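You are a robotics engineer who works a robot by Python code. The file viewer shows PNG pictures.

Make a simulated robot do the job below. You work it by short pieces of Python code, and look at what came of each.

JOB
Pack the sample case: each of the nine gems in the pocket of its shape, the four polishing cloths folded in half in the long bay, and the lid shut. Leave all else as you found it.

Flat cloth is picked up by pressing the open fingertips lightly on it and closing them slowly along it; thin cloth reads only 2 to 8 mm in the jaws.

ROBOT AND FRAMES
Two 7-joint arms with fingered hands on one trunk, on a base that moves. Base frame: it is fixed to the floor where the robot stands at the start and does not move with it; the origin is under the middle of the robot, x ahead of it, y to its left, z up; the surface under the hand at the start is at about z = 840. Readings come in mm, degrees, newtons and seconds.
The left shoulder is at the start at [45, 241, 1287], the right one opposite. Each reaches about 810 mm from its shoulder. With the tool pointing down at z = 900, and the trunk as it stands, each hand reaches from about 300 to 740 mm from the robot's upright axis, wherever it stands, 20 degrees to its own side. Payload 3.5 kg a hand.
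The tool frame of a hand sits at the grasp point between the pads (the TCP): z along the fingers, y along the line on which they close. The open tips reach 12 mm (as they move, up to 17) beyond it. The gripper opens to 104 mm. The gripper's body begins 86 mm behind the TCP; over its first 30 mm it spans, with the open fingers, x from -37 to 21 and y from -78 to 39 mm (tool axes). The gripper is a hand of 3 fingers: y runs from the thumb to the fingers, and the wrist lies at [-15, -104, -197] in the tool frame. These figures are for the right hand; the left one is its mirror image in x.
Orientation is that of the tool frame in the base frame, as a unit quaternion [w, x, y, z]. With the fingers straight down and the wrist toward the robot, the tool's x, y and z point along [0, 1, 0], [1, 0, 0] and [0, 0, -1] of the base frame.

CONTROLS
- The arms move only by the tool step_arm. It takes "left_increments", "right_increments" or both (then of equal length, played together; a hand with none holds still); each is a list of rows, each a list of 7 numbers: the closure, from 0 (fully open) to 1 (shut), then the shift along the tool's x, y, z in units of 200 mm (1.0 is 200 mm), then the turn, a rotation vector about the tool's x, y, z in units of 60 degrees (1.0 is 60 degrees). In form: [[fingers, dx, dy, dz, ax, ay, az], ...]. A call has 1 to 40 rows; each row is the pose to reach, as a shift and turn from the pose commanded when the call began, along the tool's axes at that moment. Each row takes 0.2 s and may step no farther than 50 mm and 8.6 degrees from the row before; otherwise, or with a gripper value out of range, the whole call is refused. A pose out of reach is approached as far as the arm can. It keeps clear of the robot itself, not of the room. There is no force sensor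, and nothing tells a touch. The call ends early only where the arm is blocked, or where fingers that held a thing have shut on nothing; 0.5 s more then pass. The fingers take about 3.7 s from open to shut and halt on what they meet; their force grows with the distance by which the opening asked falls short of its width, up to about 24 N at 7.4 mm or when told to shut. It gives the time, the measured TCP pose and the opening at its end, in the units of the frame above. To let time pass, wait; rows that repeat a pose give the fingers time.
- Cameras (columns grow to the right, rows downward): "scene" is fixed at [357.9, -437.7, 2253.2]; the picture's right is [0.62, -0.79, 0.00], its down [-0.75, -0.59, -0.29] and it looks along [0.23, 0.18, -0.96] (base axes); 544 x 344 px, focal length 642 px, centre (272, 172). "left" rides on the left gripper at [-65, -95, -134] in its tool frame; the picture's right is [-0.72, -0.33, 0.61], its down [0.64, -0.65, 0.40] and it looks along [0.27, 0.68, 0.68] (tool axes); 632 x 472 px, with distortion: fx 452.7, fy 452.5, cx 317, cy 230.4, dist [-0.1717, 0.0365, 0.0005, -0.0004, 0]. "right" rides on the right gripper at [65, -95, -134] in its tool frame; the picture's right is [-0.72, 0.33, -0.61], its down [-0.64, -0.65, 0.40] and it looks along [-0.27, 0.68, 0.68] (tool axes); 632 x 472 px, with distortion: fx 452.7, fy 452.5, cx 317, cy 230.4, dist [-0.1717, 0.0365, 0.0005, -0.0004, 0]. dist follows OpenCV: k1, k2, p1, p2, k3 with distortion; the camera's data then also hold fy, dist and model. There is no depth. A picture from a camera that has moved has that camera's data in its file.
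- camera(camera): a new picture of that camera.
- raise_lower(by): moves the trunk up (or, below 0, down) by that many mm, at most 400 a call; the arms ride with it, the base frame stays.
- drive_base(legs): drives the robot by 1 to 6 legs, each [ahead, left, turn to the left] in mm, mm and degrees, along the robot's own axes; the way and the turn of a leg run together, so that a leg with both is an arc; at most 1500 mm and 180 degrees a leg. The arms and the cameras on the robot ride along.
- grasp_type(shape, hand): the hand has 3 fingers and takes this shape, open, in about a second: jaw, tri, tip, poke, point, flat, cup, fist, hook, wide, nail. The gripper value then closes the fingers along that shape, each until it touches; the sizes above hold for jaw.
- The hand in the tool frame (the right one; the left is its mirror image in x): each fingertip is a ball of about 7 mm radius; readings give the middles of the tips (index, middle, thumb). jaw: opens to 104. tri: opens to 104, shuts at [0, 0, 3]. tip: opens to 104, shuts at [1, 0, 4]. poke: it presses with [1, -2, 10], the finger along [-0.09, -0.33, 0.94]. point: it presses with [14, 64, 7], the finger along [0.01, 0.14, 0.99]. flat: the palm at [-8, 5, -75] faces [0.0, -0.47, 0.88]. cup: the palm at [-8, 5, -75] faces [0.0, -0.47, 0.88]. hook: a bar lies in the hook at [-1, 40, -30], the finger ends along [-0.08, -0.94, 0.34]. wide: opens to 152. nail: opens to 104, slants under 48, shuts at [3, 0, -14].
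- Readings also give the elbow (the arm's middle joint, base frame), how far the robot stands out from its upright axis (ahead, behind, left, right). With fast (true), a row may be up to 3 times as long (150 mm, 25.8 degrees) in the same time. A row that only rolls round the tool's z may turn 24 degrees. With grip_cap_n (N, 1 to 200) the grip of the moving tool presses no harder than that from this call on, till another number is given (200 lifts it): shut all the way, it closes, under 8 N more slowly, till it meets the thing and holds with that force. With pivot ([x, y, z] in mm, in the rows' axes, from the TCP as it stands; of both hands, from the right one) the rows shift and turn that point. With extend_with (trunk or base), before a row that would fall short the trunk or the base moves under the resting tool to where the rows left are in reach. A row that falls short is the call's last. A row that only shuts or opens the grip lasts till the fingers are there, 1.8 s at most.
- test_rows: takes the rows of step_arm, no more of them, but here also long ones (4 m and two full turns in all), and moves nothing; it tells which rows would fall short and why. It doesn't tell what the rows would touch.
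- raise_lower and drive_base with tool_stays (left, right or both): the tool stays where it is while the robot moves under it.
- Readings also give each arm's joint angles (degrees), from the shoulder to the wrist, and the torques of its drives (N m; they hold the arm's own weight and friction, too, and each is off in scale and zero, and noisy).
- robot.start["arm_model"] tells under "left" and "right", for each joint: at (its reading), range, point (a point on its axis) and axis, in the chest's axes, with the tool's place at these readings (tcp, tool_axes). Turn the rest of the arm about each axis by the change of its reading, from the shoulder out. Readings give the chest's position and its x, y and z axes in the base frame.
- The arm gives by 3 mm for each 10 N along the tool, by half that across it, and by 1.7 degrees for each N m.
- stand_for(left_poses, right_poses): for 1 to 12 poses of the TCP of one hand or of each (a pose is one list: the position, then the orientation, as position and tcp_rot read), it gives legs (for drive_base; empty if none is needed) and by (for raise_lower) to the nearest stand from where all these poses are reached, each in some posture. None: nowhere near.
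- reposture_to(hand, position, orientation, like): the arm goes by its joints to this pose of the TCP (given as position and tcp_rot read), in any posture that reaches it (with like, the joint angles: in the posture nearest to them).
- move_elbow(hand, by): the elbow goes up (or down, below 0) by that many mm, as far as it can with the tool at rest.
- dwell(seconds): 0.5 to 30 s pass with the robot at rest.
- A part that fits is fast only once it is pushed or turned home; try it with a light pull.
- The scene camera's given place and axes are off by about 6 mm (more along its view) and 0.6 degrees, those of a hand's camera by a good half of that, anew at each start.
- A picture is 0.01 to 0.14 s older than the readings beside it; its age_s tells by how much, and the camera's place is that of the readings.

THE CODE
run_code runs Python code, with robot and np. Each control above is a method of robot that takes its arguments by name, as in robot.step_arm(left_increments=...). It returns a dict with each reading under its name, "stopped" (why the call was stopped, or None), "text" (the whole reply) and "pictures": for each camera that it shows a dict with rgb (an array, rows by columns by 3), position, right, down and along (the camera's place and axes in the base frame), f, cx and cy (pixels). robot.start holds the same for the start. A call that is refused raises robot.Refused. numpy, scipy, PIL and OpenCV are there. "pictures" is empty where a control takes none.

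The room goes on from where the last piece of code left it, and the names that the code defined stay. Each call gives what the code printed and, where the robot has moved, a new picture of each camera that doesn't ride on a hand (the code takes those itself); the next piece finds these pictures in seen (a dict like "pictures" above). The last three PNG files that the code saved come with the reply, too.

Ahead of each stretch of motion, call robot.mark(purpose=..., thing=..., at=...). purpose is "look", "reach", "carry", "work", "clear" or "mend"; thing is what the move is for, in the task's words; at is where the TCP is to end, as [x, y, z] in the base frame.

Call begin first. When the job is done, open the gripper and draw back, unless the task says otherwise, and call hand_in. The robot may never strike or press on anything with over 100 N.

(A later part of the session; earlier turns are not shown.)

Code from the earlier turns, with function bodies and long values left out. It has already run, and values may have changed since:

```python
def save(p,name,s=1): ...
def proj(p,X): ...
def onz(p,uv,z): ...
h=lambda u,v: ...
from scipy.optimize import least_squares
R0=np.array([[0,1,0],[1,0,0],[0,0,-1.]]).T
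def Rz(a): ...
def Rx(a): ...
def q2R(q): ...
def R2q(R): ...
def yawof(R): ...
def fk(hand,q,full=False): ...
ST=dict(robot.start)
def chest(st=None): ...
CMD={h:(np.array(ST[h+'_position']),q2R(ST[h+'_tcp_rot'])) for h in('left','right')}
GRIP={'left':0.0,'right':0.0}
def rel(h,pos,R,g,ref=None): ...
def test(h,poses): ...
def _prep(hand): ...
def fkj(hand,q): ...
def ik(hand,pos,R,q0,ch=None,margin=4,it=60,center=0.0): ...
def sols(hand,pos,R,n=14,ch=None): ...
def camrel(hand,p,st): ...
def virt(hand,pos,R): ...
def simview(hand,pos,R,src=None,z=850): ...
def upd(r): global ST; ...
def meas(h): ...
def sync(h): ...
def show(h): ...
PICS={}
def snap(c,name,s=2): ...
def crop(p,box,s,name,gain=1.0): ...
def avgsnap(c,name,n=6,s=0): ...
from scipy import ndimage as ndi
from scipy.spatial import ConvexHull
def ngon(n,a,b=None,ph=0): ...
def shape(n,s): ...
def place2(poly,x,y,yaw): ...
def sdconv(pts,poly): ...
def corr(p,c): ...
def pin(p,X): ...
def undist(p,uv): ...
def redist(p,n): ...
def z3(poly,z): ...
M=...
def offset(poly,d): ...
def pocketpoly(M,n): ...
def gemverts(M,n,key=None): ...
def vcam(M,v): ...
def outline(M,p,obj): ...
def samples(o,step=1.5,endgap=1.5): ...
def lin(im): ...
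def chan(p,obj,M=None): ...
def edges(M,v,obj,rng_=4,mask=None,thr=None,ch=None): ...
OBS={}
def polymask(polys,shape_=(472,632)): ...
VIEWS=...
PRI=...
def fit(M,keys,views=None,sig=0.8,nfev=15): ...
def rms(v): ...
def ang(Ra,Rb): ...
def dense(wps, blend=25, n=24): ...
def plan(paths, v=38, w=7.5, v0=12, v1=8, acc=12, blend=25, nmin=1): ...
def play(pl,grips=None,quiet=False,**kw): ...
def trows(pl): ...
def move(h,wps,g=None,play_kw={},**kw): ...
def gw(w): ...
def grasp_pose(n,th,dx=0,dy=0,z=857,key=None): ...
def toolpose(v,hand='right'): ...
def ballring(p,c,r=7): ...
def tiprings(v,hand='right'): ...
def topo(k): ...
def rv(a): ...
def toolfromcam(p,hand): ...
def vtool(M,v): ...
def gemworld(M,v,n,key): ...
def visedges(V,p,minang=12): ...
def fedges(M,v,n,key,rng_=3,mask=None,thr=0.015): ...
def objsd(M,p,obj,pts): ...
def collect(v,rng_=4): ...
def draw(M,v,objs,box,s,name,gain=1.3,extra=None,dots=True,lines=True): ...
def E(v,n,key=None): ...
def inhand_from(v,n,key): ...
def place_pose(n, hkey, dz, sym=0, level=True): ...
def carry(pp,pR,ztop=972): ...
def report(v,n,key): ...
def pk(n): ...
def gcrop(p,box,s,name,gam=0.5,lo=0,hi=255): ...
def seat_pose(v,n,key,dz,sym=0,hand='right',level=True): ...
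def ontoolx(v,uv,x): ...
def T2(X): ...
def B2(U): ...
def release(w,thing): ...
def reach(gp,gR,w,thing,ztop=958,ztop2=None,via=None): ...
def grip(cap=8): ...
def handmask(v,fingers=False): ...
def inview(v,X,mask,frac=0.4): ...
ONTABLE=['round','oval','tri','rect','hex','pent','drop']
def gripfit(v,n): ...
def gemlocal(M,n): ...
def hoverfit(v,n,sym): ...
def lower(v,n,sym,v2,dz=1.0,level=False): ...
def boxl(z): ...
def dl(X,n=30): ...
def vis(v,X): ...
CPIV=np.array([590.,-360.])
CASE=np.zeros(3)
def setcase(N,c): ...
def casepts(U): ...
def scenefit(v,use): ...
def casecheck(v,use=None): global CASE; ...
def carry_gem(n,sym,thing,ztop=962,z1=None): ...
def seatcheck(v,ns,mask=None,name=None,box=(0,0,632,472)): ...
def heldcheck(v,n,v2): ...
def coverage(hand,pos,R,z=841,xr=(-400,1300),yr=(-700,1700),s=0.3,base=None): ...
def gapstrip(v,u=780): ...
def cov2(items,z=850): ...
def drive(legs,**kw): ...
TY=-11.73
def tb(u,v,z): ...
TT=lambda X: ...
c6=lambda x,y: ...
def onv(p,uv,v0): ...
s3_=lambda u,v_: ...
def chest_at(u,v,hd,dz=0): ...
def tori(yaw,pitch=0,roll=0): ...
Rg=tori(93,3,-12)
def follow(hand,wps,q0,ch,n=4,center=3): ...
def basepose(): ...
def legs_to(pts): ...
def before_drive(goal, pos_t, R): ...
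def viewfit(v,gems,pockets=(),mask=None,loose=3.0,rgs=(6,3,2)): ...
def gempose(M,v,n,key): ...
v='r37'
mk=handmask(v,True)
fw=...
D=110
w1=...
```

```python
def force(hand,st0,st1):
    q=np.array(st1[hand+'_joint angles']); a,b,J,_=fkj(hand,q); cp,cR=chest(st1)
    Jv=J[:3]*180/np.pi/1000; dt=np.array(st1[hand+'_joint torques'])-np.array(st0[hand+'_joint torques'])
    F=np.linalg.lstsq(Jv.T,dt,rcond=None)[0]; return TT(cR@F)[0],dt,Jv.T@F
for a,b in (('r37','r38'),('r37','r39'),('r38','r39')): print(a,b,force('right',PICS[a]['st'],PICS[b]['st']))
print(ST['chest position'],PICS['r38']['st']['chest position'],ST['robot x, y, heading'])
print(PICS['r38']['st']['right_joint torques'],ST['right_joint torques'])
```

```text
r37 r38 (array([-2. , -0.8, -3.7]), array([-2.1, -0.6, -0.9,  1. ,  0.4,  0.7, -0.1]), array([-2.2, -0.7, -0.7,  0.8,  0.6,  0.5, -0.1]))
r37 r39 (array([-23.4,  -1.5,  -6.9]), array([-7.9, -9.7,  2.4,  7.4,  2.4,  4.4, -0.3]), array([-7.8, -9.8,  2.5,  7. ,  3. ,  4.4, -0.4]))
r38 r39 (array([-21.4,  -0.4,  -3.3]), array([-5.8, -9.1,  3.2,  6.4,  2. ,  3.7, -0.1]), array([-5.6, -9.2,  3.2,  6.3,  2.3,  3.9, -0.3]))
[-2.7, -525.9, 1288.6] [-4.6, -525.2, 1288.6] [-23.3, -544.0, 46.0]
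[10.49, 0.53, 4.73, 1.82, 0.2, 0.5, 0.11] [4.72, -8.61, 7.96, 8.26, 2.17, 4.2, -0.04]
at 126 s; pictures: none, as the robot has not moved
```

```python
move('right',[(tb(385,-233,912.5),tori(0))],v=10,v0=4,v1=6,acc=3)
print(force('right',PICS['r37']['st'],ST)[0])
tips=np.array(ST['right_fingertips'])
if tips[1,1]>11 and not ST['stopped']:
    move('right',[(tb(337,-233,912.5),tori(0))],v=10,v0=6,v1=5,acc=3)
    print(force('right',PICS['r37']['st'],ST)[0])
avgsnap('right','r40',2,2); avgsnap('scene','s11',6,3)
```

```text
right t=128.2 pos [ 343.7 -309.3  917.3] yaw -12.3 z-axis [   2.9   -0.7 -100. ] w 3.5 q [  84.   11. -113.  100.   58. -102.  154.] stopped: None
   err [14.1 -2.9  4.8] 1.8 deg tips [[7.4, 17.3, 5.7], [-9.9, 17.3, 6.9], [0.3, 3.8, -2.1]]
[-26.7  -2.  -10. ]
right t=130.0 pos [ 296.9 -299.5  917.3] yaw -12.3 z-axis [   3.1   -0.6 -100. ] w 3.5 q [  82.    4. -111.   98.   60. -106.  158.] stopped: None
   err [14.3 -2.9  4.8] 1.9 deg tips [[7.4, 17.3, 5.7], [-9.9, 17.3, 6.9], [0.3, 3.8, -2.1]]
[-28.   -1.6 -11.2]
at 130 s; pictures: scene, r40.png, s11.png
```

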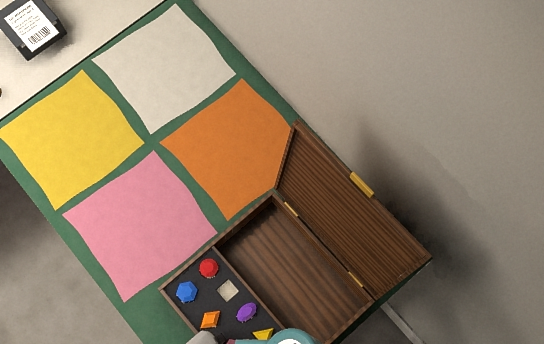

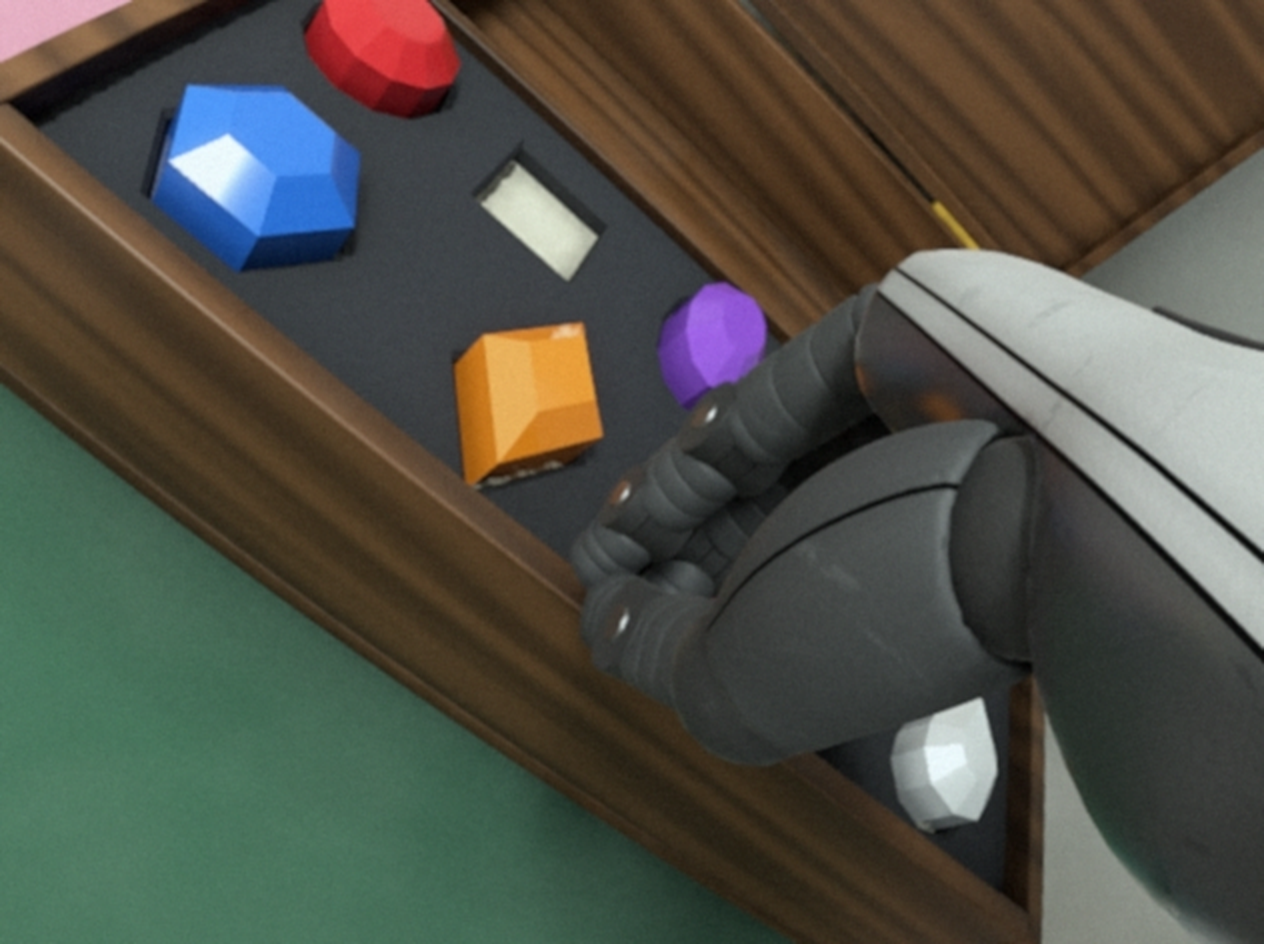

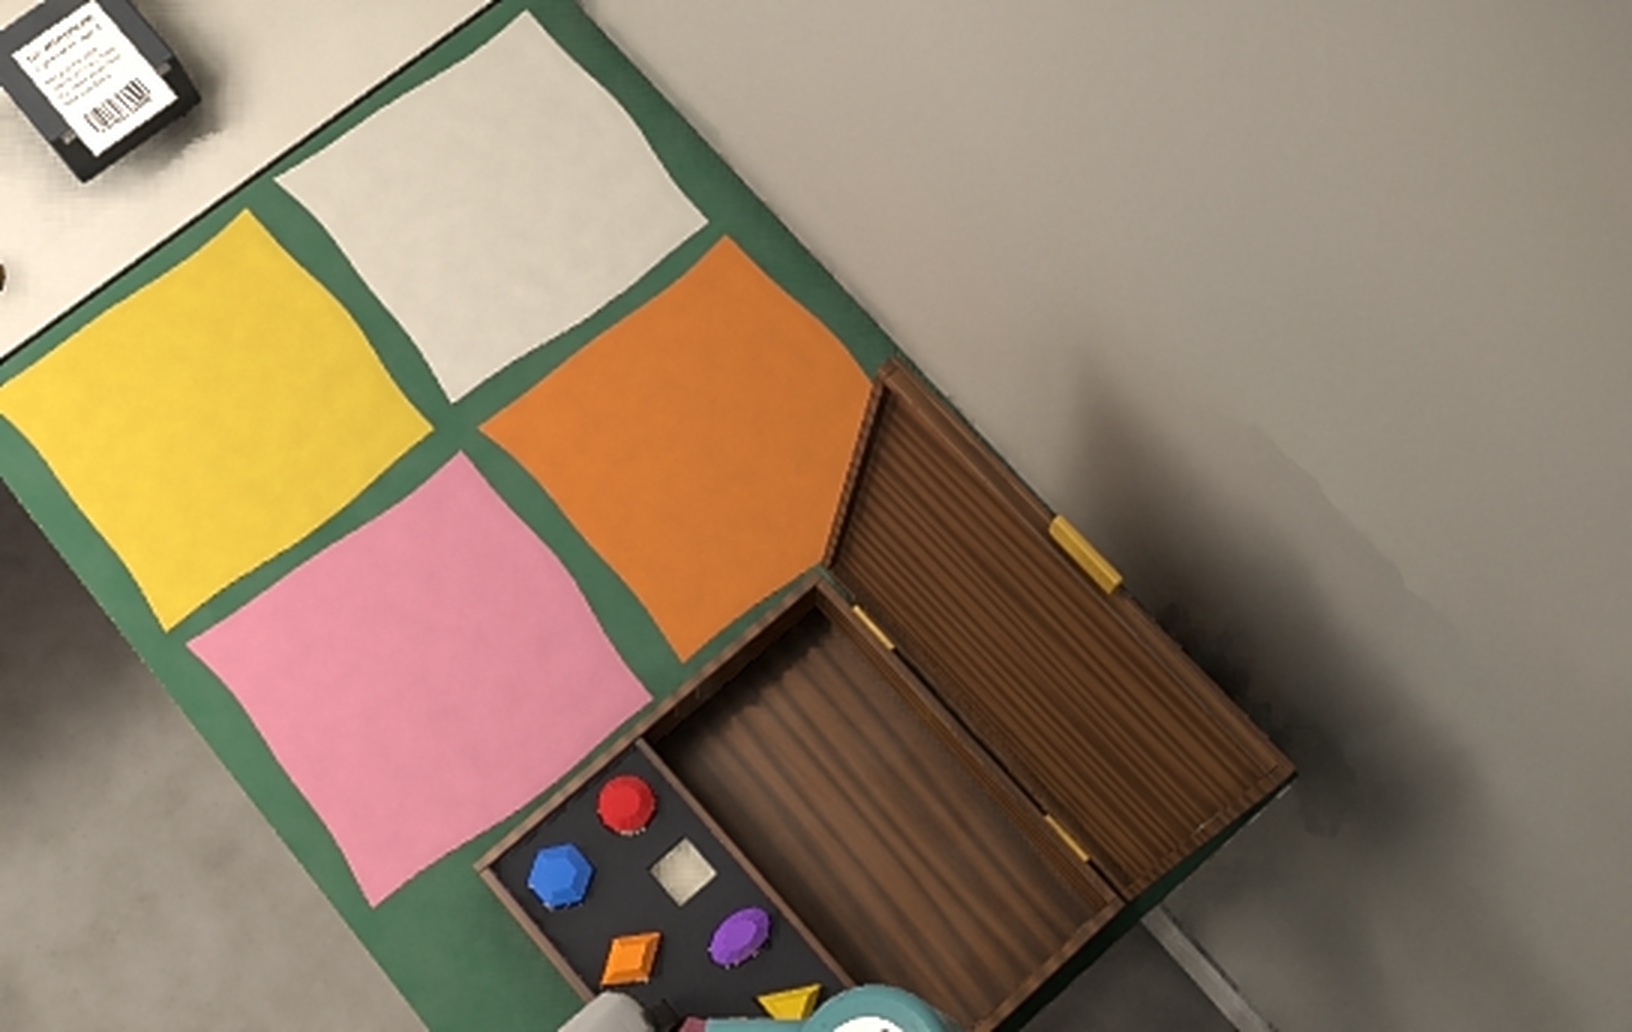

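```python
robot.mark(purpose='clear',thing='sample case',at=tb(359,-233,960).round().tolist())
play({'right':[(tb(349,-233,913.5),tori(0)),(tb(358,-233,915),tori(0))]},quiet=True)
play({'right':[CMD['right']]},{'right':gw(22)})
robot.mark(purpose='reach',thing='square gem',at=tb(815,-324,857).round().tolist())
Rg=tori(90,0,-12)
wp=[(tb(358,-233,965),tori(0)),(tb(550,-330,975),tori(45)),(tb(650,-505,955),tori(75,0,-6)),(tb(795,-490,925),Rg),(tb(805,-400,905),Rg)]
pl=plan({'right':wp},blend=[20,60,50,40],v0=10,v1=8,acc=10,v=38); t=trows(pl); print(t)
if 'short' not in t:
    g=np.full(len(pl['right']),gw(46)); g[:3]=GRIP['right']
    play(pl,{'right':g}); avgsnap('right','r41',4,2); print('elbow',TT(ST['right_elbow']))
```

```text
right t=132.8 pos [ 303.8 -300.2  915. ] yaw -11.6 z-axis [   0.    0. -100.] w 22.4 q [  83.    6. -112.   99.   60. -104.  157.] stopped: None
   err [0.6 0.7 0. ] 0.1 deg tips [[6.3, 17.5, 3.9], [-11.4, 18.3, 4.3], [-0.1, -19.8, 2.8]]
every row is in reach
right fingertips at the last pose, as now bent (base frame): [[706.0, -536.0, 900.0], [723.0, -539.0, 903.0], [705.0, -573.0, 902.0]]
right t=137.7 pos [ 707.6 -554.3  904.6] yaw 78.2 z-axis [ 20.1  -4.5 -97.8] w 44.8 q [  84.   71. -116.   68.  137.  -24.  -70.] stopped: None
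   err [ 0.7  1.  -0.4] 0.2 deg tips [[6.1, 30.3, 3.4], [-11.3, 30.5, 4.5], [-0.5, -30.7, 3.5]]
elbow [[ 614.3 -671.1 1252. ]]
at 138 s; pictures: scene, r41.png
```

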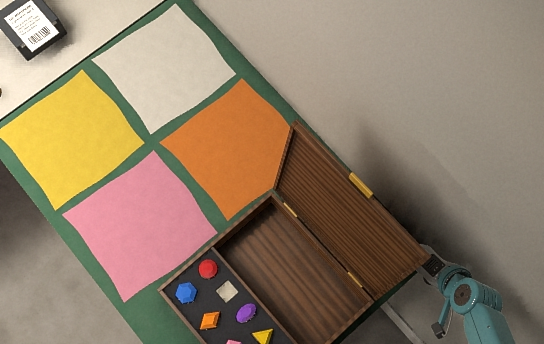

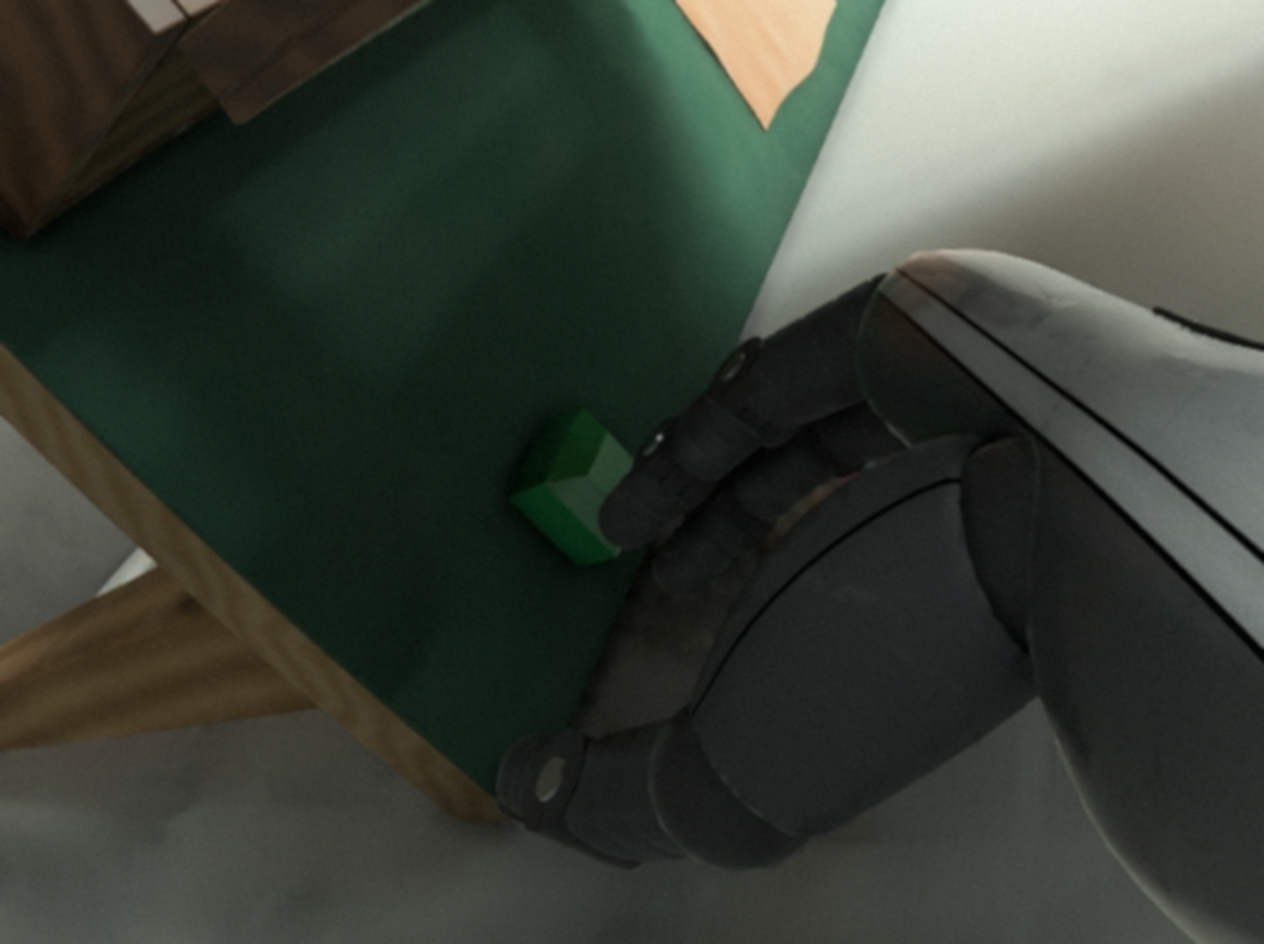

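```python
v='r41'; p=avgsnap('right',v,10); M['v_'+v]=np.zeros(6); p=vcam(M,v)
print('corners',TT(onz(p,[h(511,500),h(582,565)],840)),TT(onz(p,[h(547,481),h(581,407)],855)))
print('wall',TT(onz(p,[h(584,705),h(745,330),h(885,0)],840)),'case corner',TT(onz(p,[h(25,238)],840)),'table edge',TT(onz(p,[h(0,345),h(495,795)],840)))
PICS[v]['rgb0']=PICS[v]['rgb']; PICS[v]['rgb']=np.clip(PICS[v]['rgb'].astype(float)*2.2,0,255).astype(np.uint8)
VIEWS[v]=([E(v,'square')],handmask(v,True))
c=onz(p,[h(547,481)],855)[0]; M['g_square']=np.r_[c[:2]+tb(16,16,0)[:2],TY]
for rg in (8,5,3,2): collect(v,rg); fit(M,['g_square'],[v])
print(TT(np.r_[M['g_square'][:2],0]),M['g_square'][2]-TY,rms(v))
draw(M,v,VIEWS[v][0],(230,180,350,300),8,'c1.png',1.3,tiprings(v));
```

```text
corners [[ 802.8 -339.6  840. ]
 [ 833.7 -336.4  840. ]] [[ 801.7 -338.4  855. ]
 [ 799.1 -309.2  855. ]]
wall [[ 855.3 -371.   840. ]
 [ 854.6 -182.3  840. ]
 [ 854.2  348.   840. ]] case corner [[ 677.1 -389.7  840. ]] table edge [[ 690.9 -409.9  840. ]
 [ 841.  -408.9  840. ]]
[[ 816.  -322.9    0. ]] 3.86483421628214 {'esquare': (127, 0.4)}
at 138 s; pictures: c1.png
```

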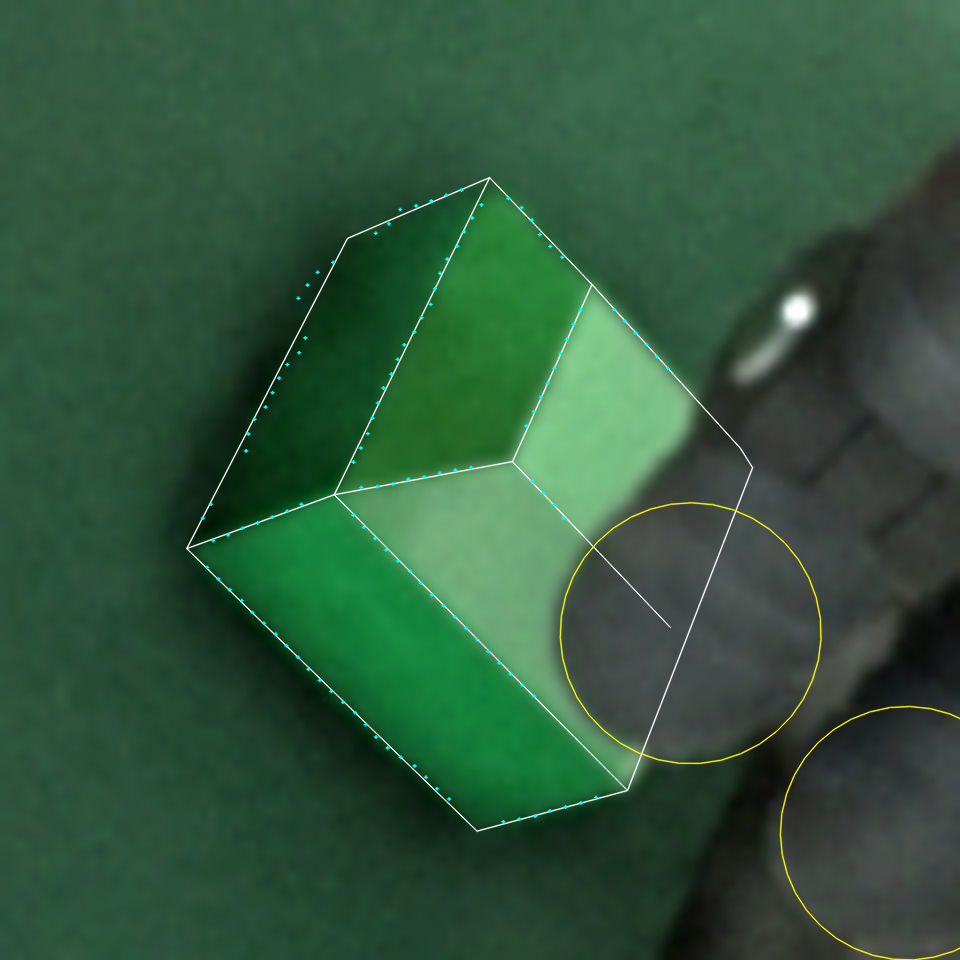

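```python
Rg=tori(91,0,-10); gp=tb(813.5,-322.3,856.1)
ONTABLE.append('square')
if move('right',[(gp+tb(-3,0,42),Rg),(gp,Rg)],blend=22,v=25,v1=6):
    grip(); v='r42'; avgsnap('right',v,8); PICS[v]['rgb']=np.clip(PICS[v]['rgb'].astype(float)*1.8,0,255).astype(np.uint8); gripfit(v,'square'); print('elbow',TT(ST['right_elbow']))
```

```text
right t=139.6 pos [ 731.7 -479.8  855.6] yaw 79.4 z-axis [ 17.3  -3.2 -98.4] w 44.8 q [ 67.  49. -94.  36. 139. -34. -79.] stopped: None
   err [ 0.7  1.2 -0.5] 0.2 deg tips [[6.1, 30.3, 3.4], [-11.3, 30.5, 4.5], [-0.5, -30.7, 3.5]]
right t=141.1 pos [ 731.8 -480.   855.9] yaw 79.4 z-axis [ 17.3  -3.2 -98.4] w 29.1 q [ 67.  49. -94.  36. 139. -34. -79.] stopped: None
   err [ 0.8  1.  -0.2] 0.2 deg tips [[5.6, 22.0, 4.2], [-10.6, 22.4, 4.4], [0.3, -20.9, 3.5]]
moved by [ 1.3  3.6 -2.3] in hand [  0.9   1.2  15.8  10.1  -0.1 -89.5] view [ 0.1 -0.  -0.1 -0.1 -0.  -0.1] {'esquare': (180, 0.5)}
elbow [[ 596.9 -572.6 1184. ]]
at 141 s; pictures: scene, c1.png
```

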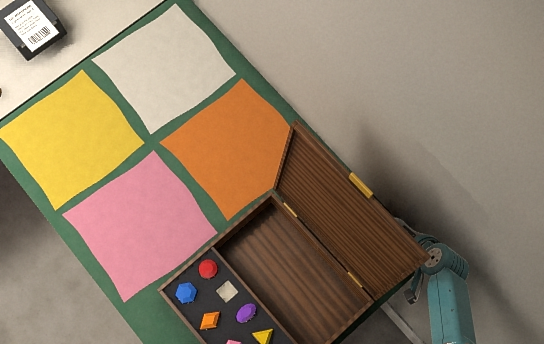

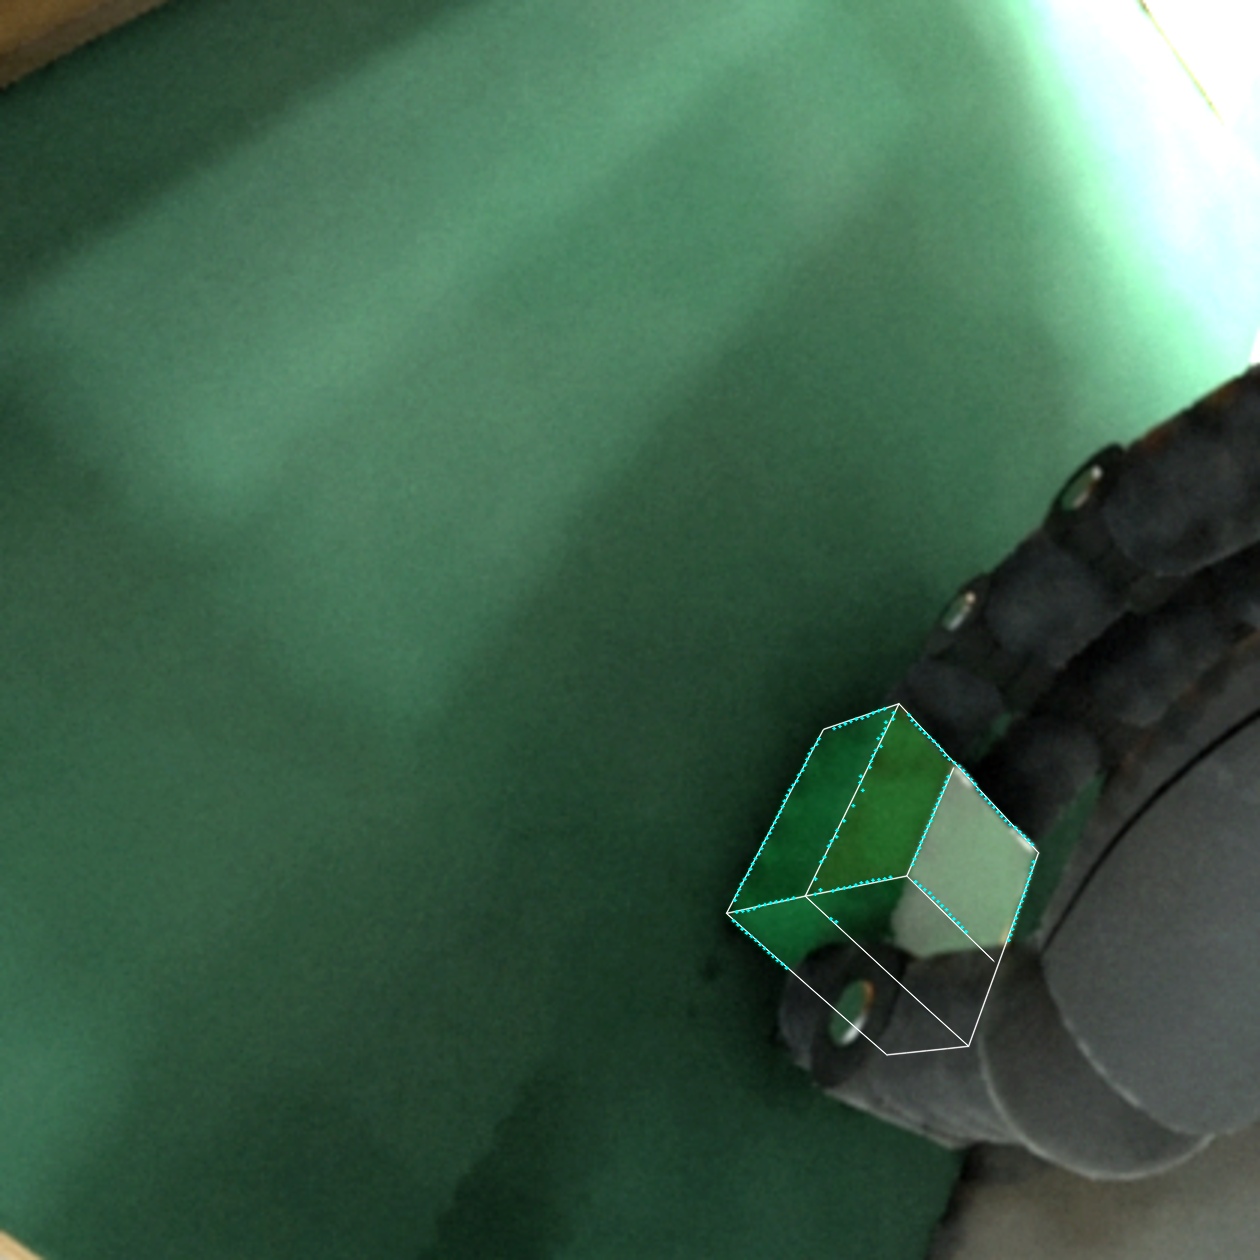

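```python
np.set_printoptions(precision=2)
def casetrack(v,guess):
    # align the tray (foam, gems, rim) with the reference view s_ref, whose case pose is known
    ref=vcam(M,SREF); cur=vcam(M,v)
    U,V=np.meshgrid(np.arange(456,608,1.5),np.arange(-72,-330,-1.5)); loc=np.c_[U.ravel(),V.ravel()]@Rz(-11.73)[:2,:2].T
    def samp(cam,c,sig):
        b=(loc-CPIV)@Rz(c[2])[:2,:2].T+CPIV+c[:2]; uv=proj(cam,z3(b,908)); im=np.array(cam['rgb'],float)
        ok=(uv[:,1]<341)
        return np.stack([ndi.map_coordinates(ndi.gaussian_filter(im[...,k],sig),[uv[:,1],uv[:,0]],order=1,mode='nearest') for k in range(3)],1),ok
    c=np.array(guess,float)
    for sig in (2,0.7):
        a,ok=samp(ref,CREF,sig); ok=ok&samp(cur,c,sig)[1]
        c=least_squares(lambda x:((samp(cur,x,sig)[0]-a)[ok]).ravel()/15,c,loss='cauchy',diff_step=None,x_scale=[1,1,.3],jac='3-point').x
    return c
SREF='s9'; CREF=CASE.copy()
# s9 has the hand in it; take a clean reference from the turn instead
avgsnap('scene','s12',8); SREF='s8'
g=CASE+np.r_[tb(-108,0,0)[:2],0]
c=casetrack('s12',g); print(CREF,c,TT(np.r_[c[:2]-CREF[:2],0]))
CASE=c; setcase(M,CASE); c2,e=scenefit('s12',['square']); old=CASE.copy(); CASE=np.zeros(3); c0,_=scenefit('s1',['square']); CASE=old; print('square-only check',c2-c0)
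setcase(M,CASE); PY=M['pyaw'][0]
print(TT(casepts([[460.2,-77,0],[460.2,-393,0],[780,-77,0],[780,-393,0]])))
pp,pR=place_pose('square','h_square',11.5,0); print(TT(pp),yawof(pR)-TY)
wp=[(gp+tb(-5,0,48),Rg),(tb(795,-495,930),Rg),(tb(650,-505,960),tori(85,0,-10)),(tb(550,-330,975),tori(85,0,-10)),(np.r_[pp[:2],965],pR),(pp,pR)]
pl=plan({'right':wp},blend=[25,40,50,60,30],v0=8,v1=6,acc=10,v=38); print(len(pl['right']),trows(pl))
```

```text
[3.26 0.56 0.56] [-101.54   24.2     1.29] [[-107.42    1.85    0.  ]]
square-only check [-102.21   24.5     1.13]
[[ 352.4   -78.28    0.  ]
 [ 359.53 -394.2     0.  ]
 [ 672.12  -71.07    0.  ]
 [ 679.25 -386.99    0.  ]]
[[ 459.42 -174.62  922.84]] 90.73682053852922
24 every row is in reach
right fingertips at the last pose, as now bent (base frame): [[414.0, -241.0, 918.0], [430.0, -244.0, 921.0], [411.0, -285.0, 920.0]]
at 141 s; pictures: scene
```

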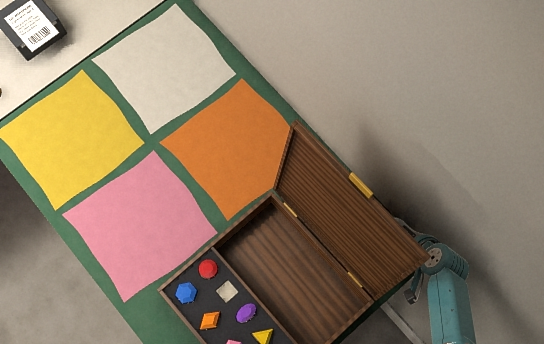

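```python
robot.mark(purpose='carry',thing='square gem',at=(pp-[0,0,10]).round().tolist())
play(pl)
v='r43'; avgsnap('right',v,6); M['v_'+v]=np.zeros(6); mk=handmask(v,True)
gm=ndi.binary_dilation(polymask([(lambda q:q[ConvexHull(q).vertices])(proj(vcam(M,v),gemworld(M,v,'square','h_square')))]),iterations=5)
viewfit(v,['hex','rhomb','round'],[],mk|gm,loose=1.5)
o=E(v,'square','h_square')
for rg in (6,3,2): OBS[v,o]=fedges(M,v,'square','h_square',rg,handmask(v)); fit(M,['h_square'],[v])
print(M['h_square'],rms(v)); report(v,'square','h_square')
draw(M,v,[o]+[E(v,k,'q_'+k) for k in ('hex','rhomb','round')],(0,30,450,472),3,'c1.png',2.0,pk('square')+[(z3(offset(pocketpoly(M,'square'),1.5),M['pz'][0]+1.5),(0,255,0))]);
draw(M,v,[],(200,240,390,400),7,'c2.png',3.2,pk('square')+[(z3(offset(pocketpoly(M,'square'),1.5),M['pz'][0]+1.5),(0,255,0))]);
```

```text
right t=146.3 pos [ 415.  -263.7  922.2] yaw 79.1 z-axis [ 17.1  -3.  -98.5] w 29.1 q [ 74.  38. -96. 104.  35. -54.  48.] stopped: None
   err [ 0.7  0.7 -0.6] 0.2 deg tips [[5.8, 21.4, 3.8], [-10.6, 22.4, 4.4], [0.3, -20.9, 3.5]]
view shift (table axes) [[-1.15 -0.89 -0.05]] [-0.07 -0.19 -0.09] {'ehex': (174, 0.32), 'erhomb': (279, 0.27), 'eround': (44, 0.71)}
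[  0.56   0.96  16.23  10.56   0.77 -89.35] {'ehex': (174, 0.32), 'erhomb': (279, 0.27), 'eround': (44, 0.71), 'esquare': (194, 0.23)}
gem-pocket dxy [0.88 0.64] bottom over foam 5.6 dyaw 0.2 tilt [0.69 0.43]
at 146 s; pictures: scene, c1.png, c2.png
```

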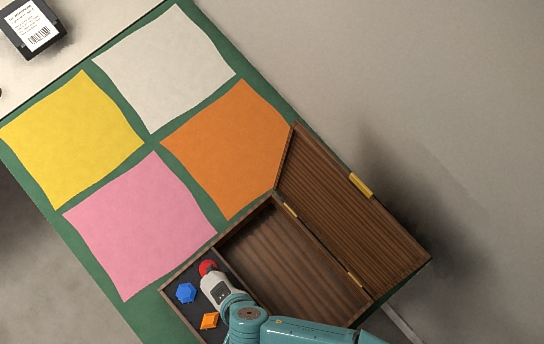

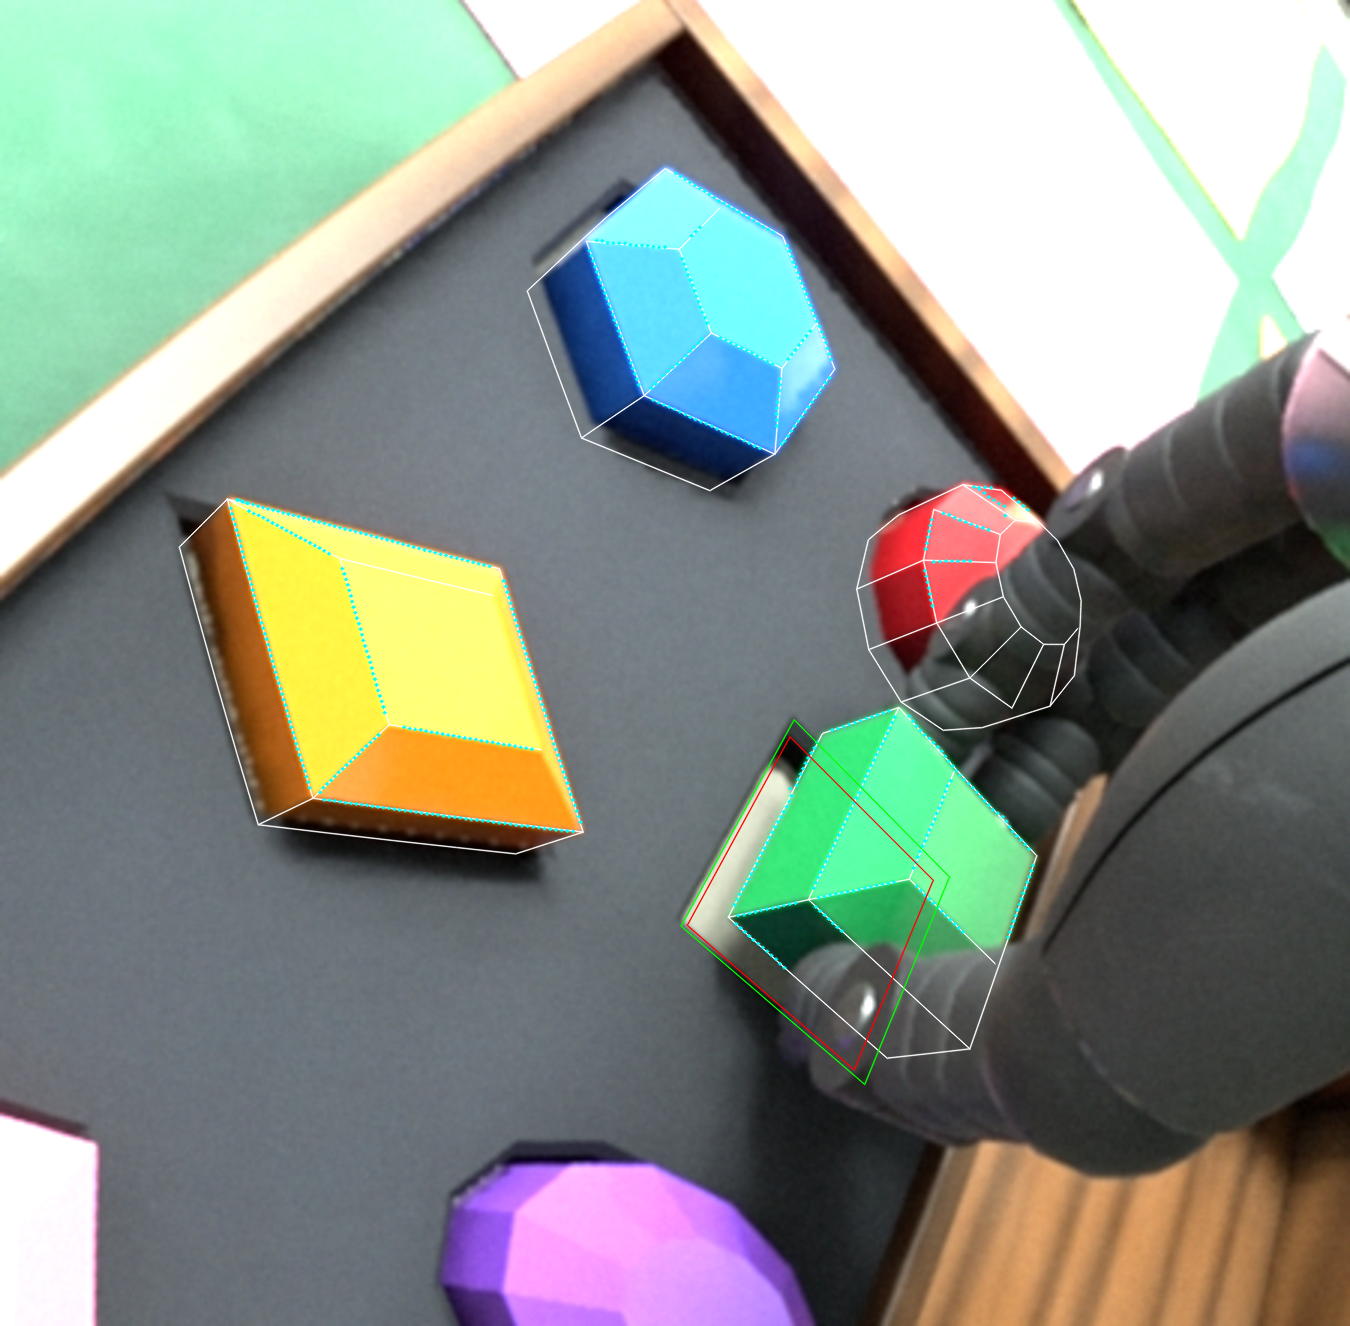

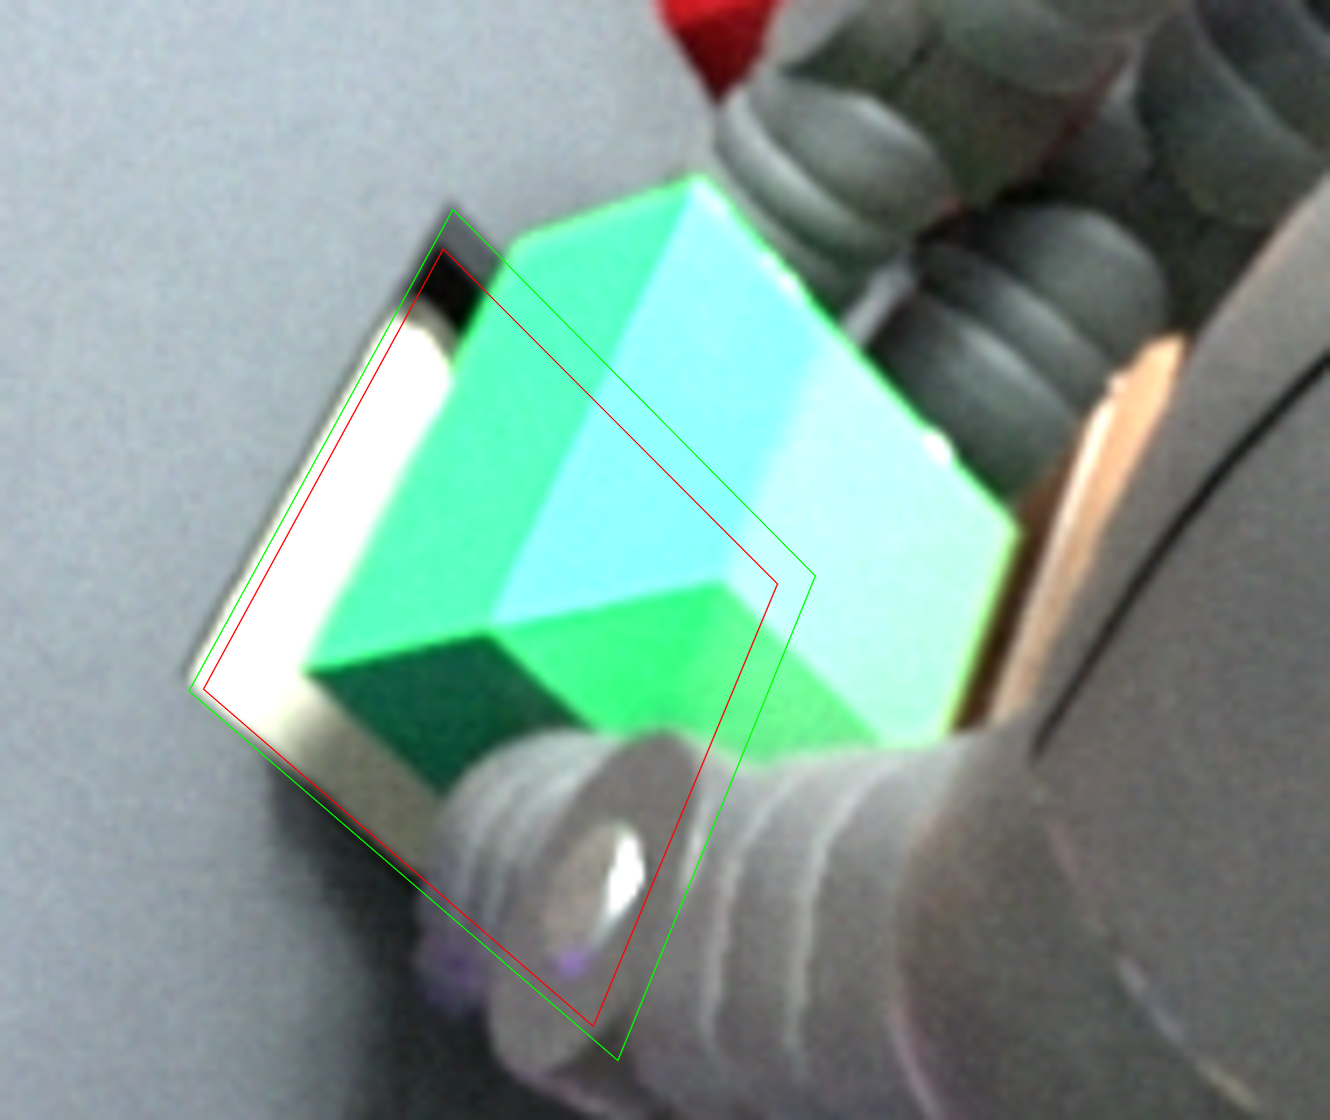

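```python
import inspect
M['p_square']=M['p_square']+np.array([-0.6,0.1])
sp,sR=seat_pose('r43','square','h_square',1.8,0,level=False)
print(sp,CMD['right'][0])
robot.mark(purpose='carry',thing='square gem',at=sp.round().tolist())
ok=lower('r43','square',0,'r44',dz=1.8,level=False); print(ok)
```

```text
[ 412.85 -264.9   914.13] [ 414.33 -264.37  922.84]
right t=147.1 pos [ 413.7 -263.7  915.7] yaw 79.1 z-axis [ 16.9  -2.8 -98.5] w 29.1 q [ 73.  38. -96. 103.  34. -54.  49.] stopped: None
   err [0.9 1.2 1.6] 0.5 deg tips [[6.6, 21.3, 3.1], [-10.6, 22.4, 4.4], [0.3, -20.9, 3.5]]
slip in hand [ 0.41 -0.59 -0.35  1.05 -0.11  0.21]
gem-pocket dxy [-0.47  0.1 ] bottom over foam -0.8 dyaw 0.4 tilt [ 1.72 -0.01]
False
at 147 s; pictures: scene, c2.png
```

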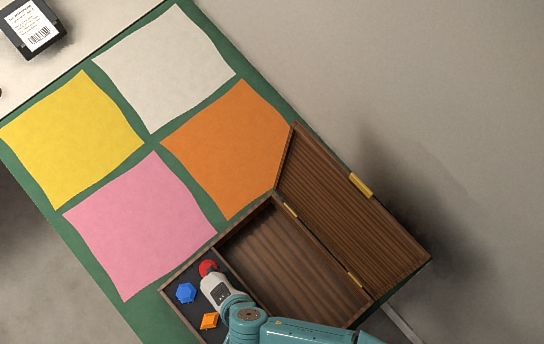

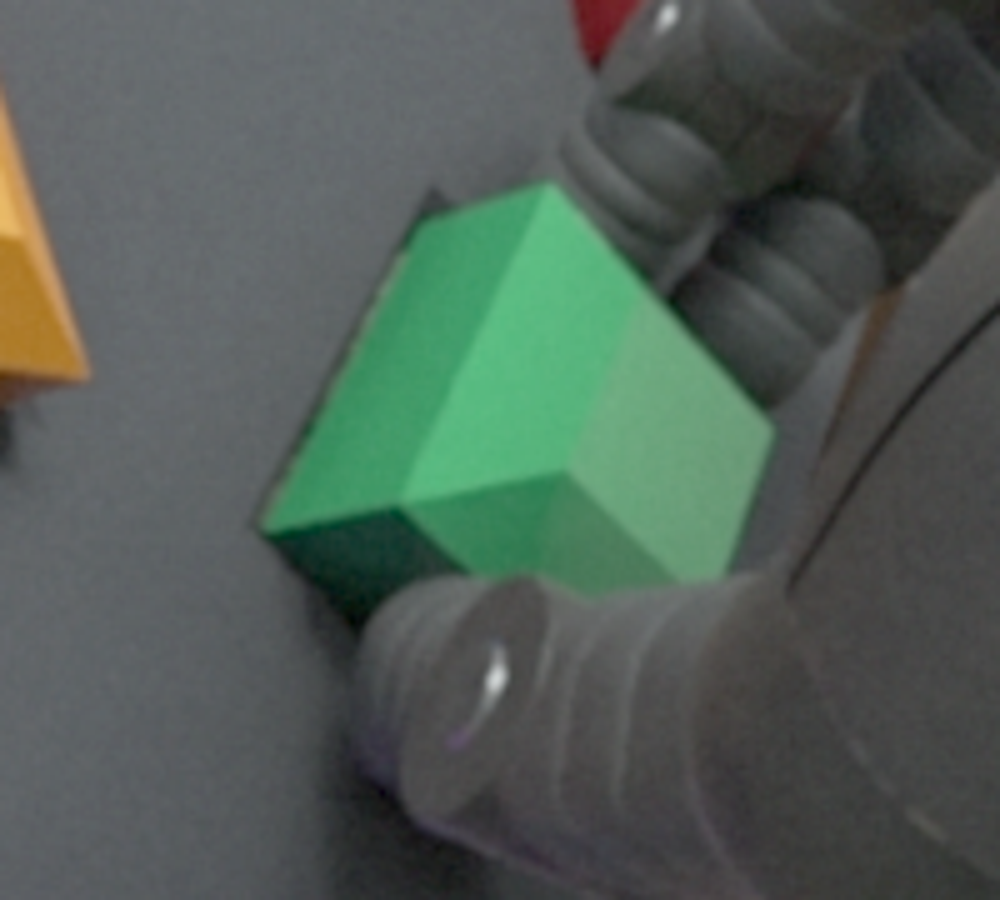

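```python
save(PICS['r44'],'a.png',2)
gcrop(PICS['r43'],(190,230,390,410),5,'b.png',0.6)
```

```text
at 147 s; pictures: a.png, b.png
```

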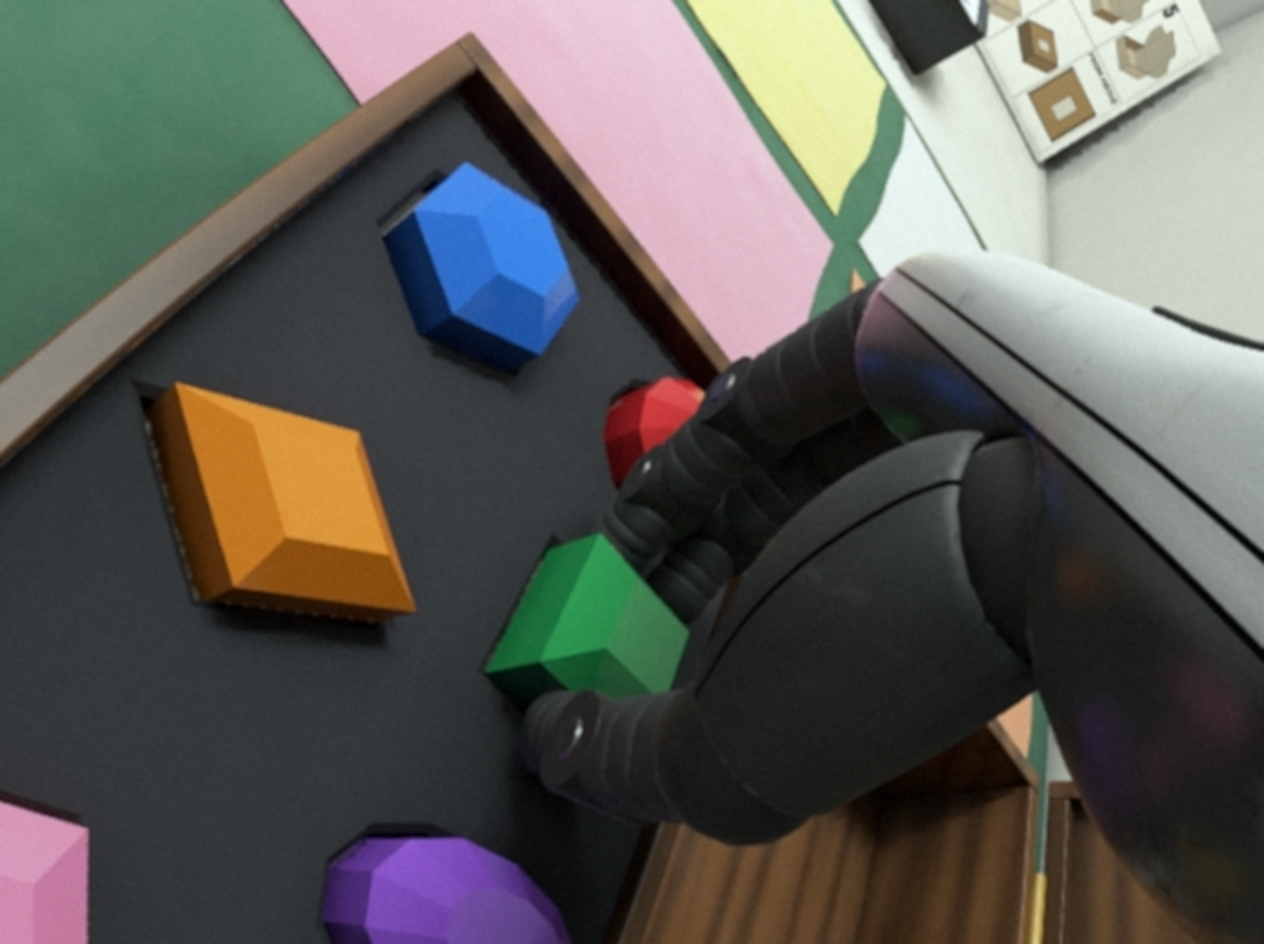

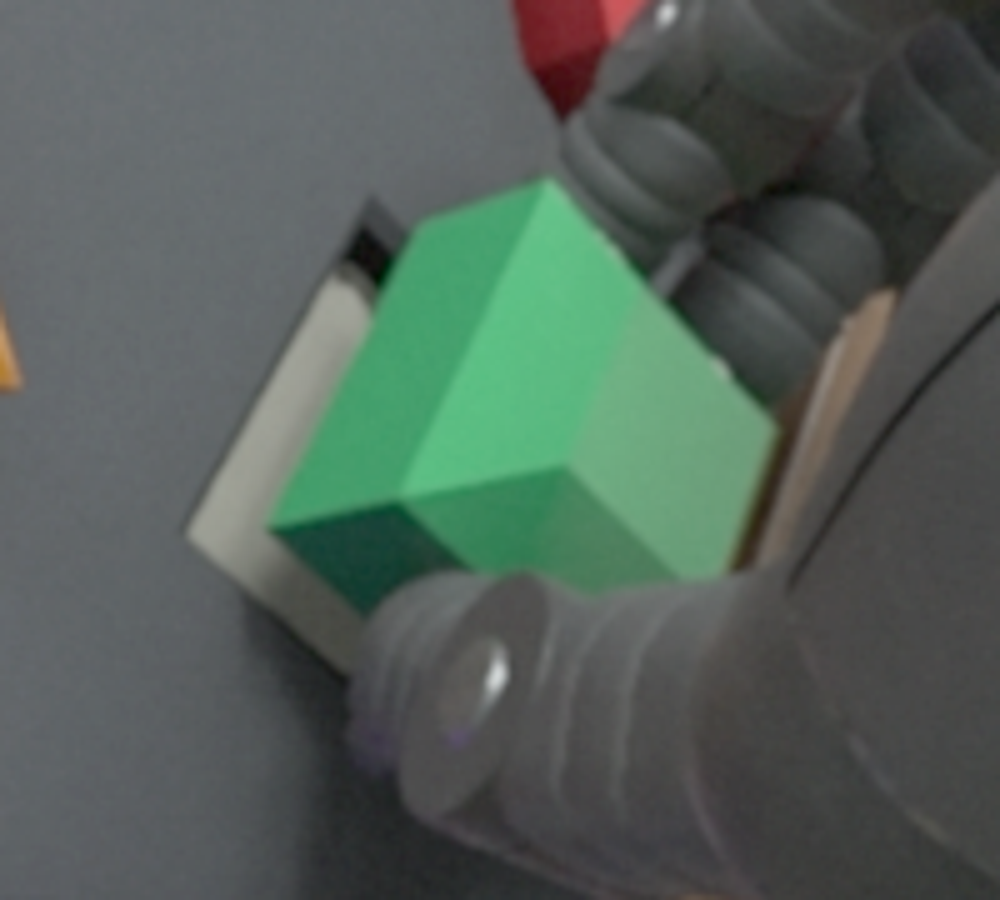

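```python
M['v_r44']=M['v_r43'].copy()
key='h_squareL'; M[key]=M['h_square']+np.array([0.41,-0.59,-0.35,1.05,-0.11,0.21])
print(M['s_square'],M['pz'],M['pyaw'], [k for k in M if 'square' in k], M.get('cl'), [ (k,M[k]) for k in M if k.startswith('c')])
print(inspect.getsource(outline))
print(VIEWS['r43'][0])
draw(M,'r44',[E('r44','square',key),('p','square')],(210,240,350,380),7,'a.png',2.2,dots=False)
p=vcam(M,'r44')
def px(x,y): return np.array([[190+(x+.5)/5-.5,230+(y+.5)/5-.5]])
for nm,(x,y) in dict(pk_near=(248,524),pk_far=(434,186),gem_near=(262,531),gem_far=(410,238)).items():
    X=onz(p,px(x,y),M['pz'][0]); d=(np.ravel(X)[:2]-M['p_square'])@Rz(M['pyaw'][0])[:2,:2]; print(nm,d)
p=vcam(M,'r43')
for nm,(x,y) in dict(pk_near=(185,534),pk_far=(372,193)).items():
    X=onz(p,px(x,y),M['pz'][0]); d=(np.ravel(X)[:2]-M['p_square'])@Rz(M['pyaw'][0])[:2,:2]; print(nm,d)
print(force('right',PICS['r43']['st'],PICS['r44']['st']))
```

```text
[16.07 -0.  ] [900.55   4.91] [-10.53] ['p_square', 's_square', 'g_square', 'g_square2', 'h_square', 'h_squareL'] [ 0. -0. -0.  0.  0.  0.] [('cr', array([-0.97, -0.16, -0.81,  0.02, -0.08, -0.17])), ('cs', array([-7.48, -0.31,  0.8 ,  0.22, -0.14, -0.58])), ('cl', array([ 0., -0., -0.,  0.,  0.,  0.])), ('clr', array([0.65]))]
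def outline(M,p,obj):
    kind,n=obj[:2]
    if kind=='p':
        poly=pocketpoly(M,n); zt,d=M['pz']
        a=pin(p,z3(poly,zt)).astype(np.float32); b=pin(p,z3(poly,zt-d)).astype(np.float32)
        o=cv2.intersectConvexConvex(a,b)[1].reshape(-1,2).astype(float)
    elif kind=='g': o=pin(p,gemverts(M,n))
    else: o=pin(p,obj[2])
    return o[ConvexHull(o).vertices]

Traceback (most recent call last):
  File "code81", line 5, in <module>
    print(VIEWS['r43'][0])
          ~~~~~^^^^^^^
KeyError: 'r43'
at 147 s; pictures: none, as the robot has not moved
```

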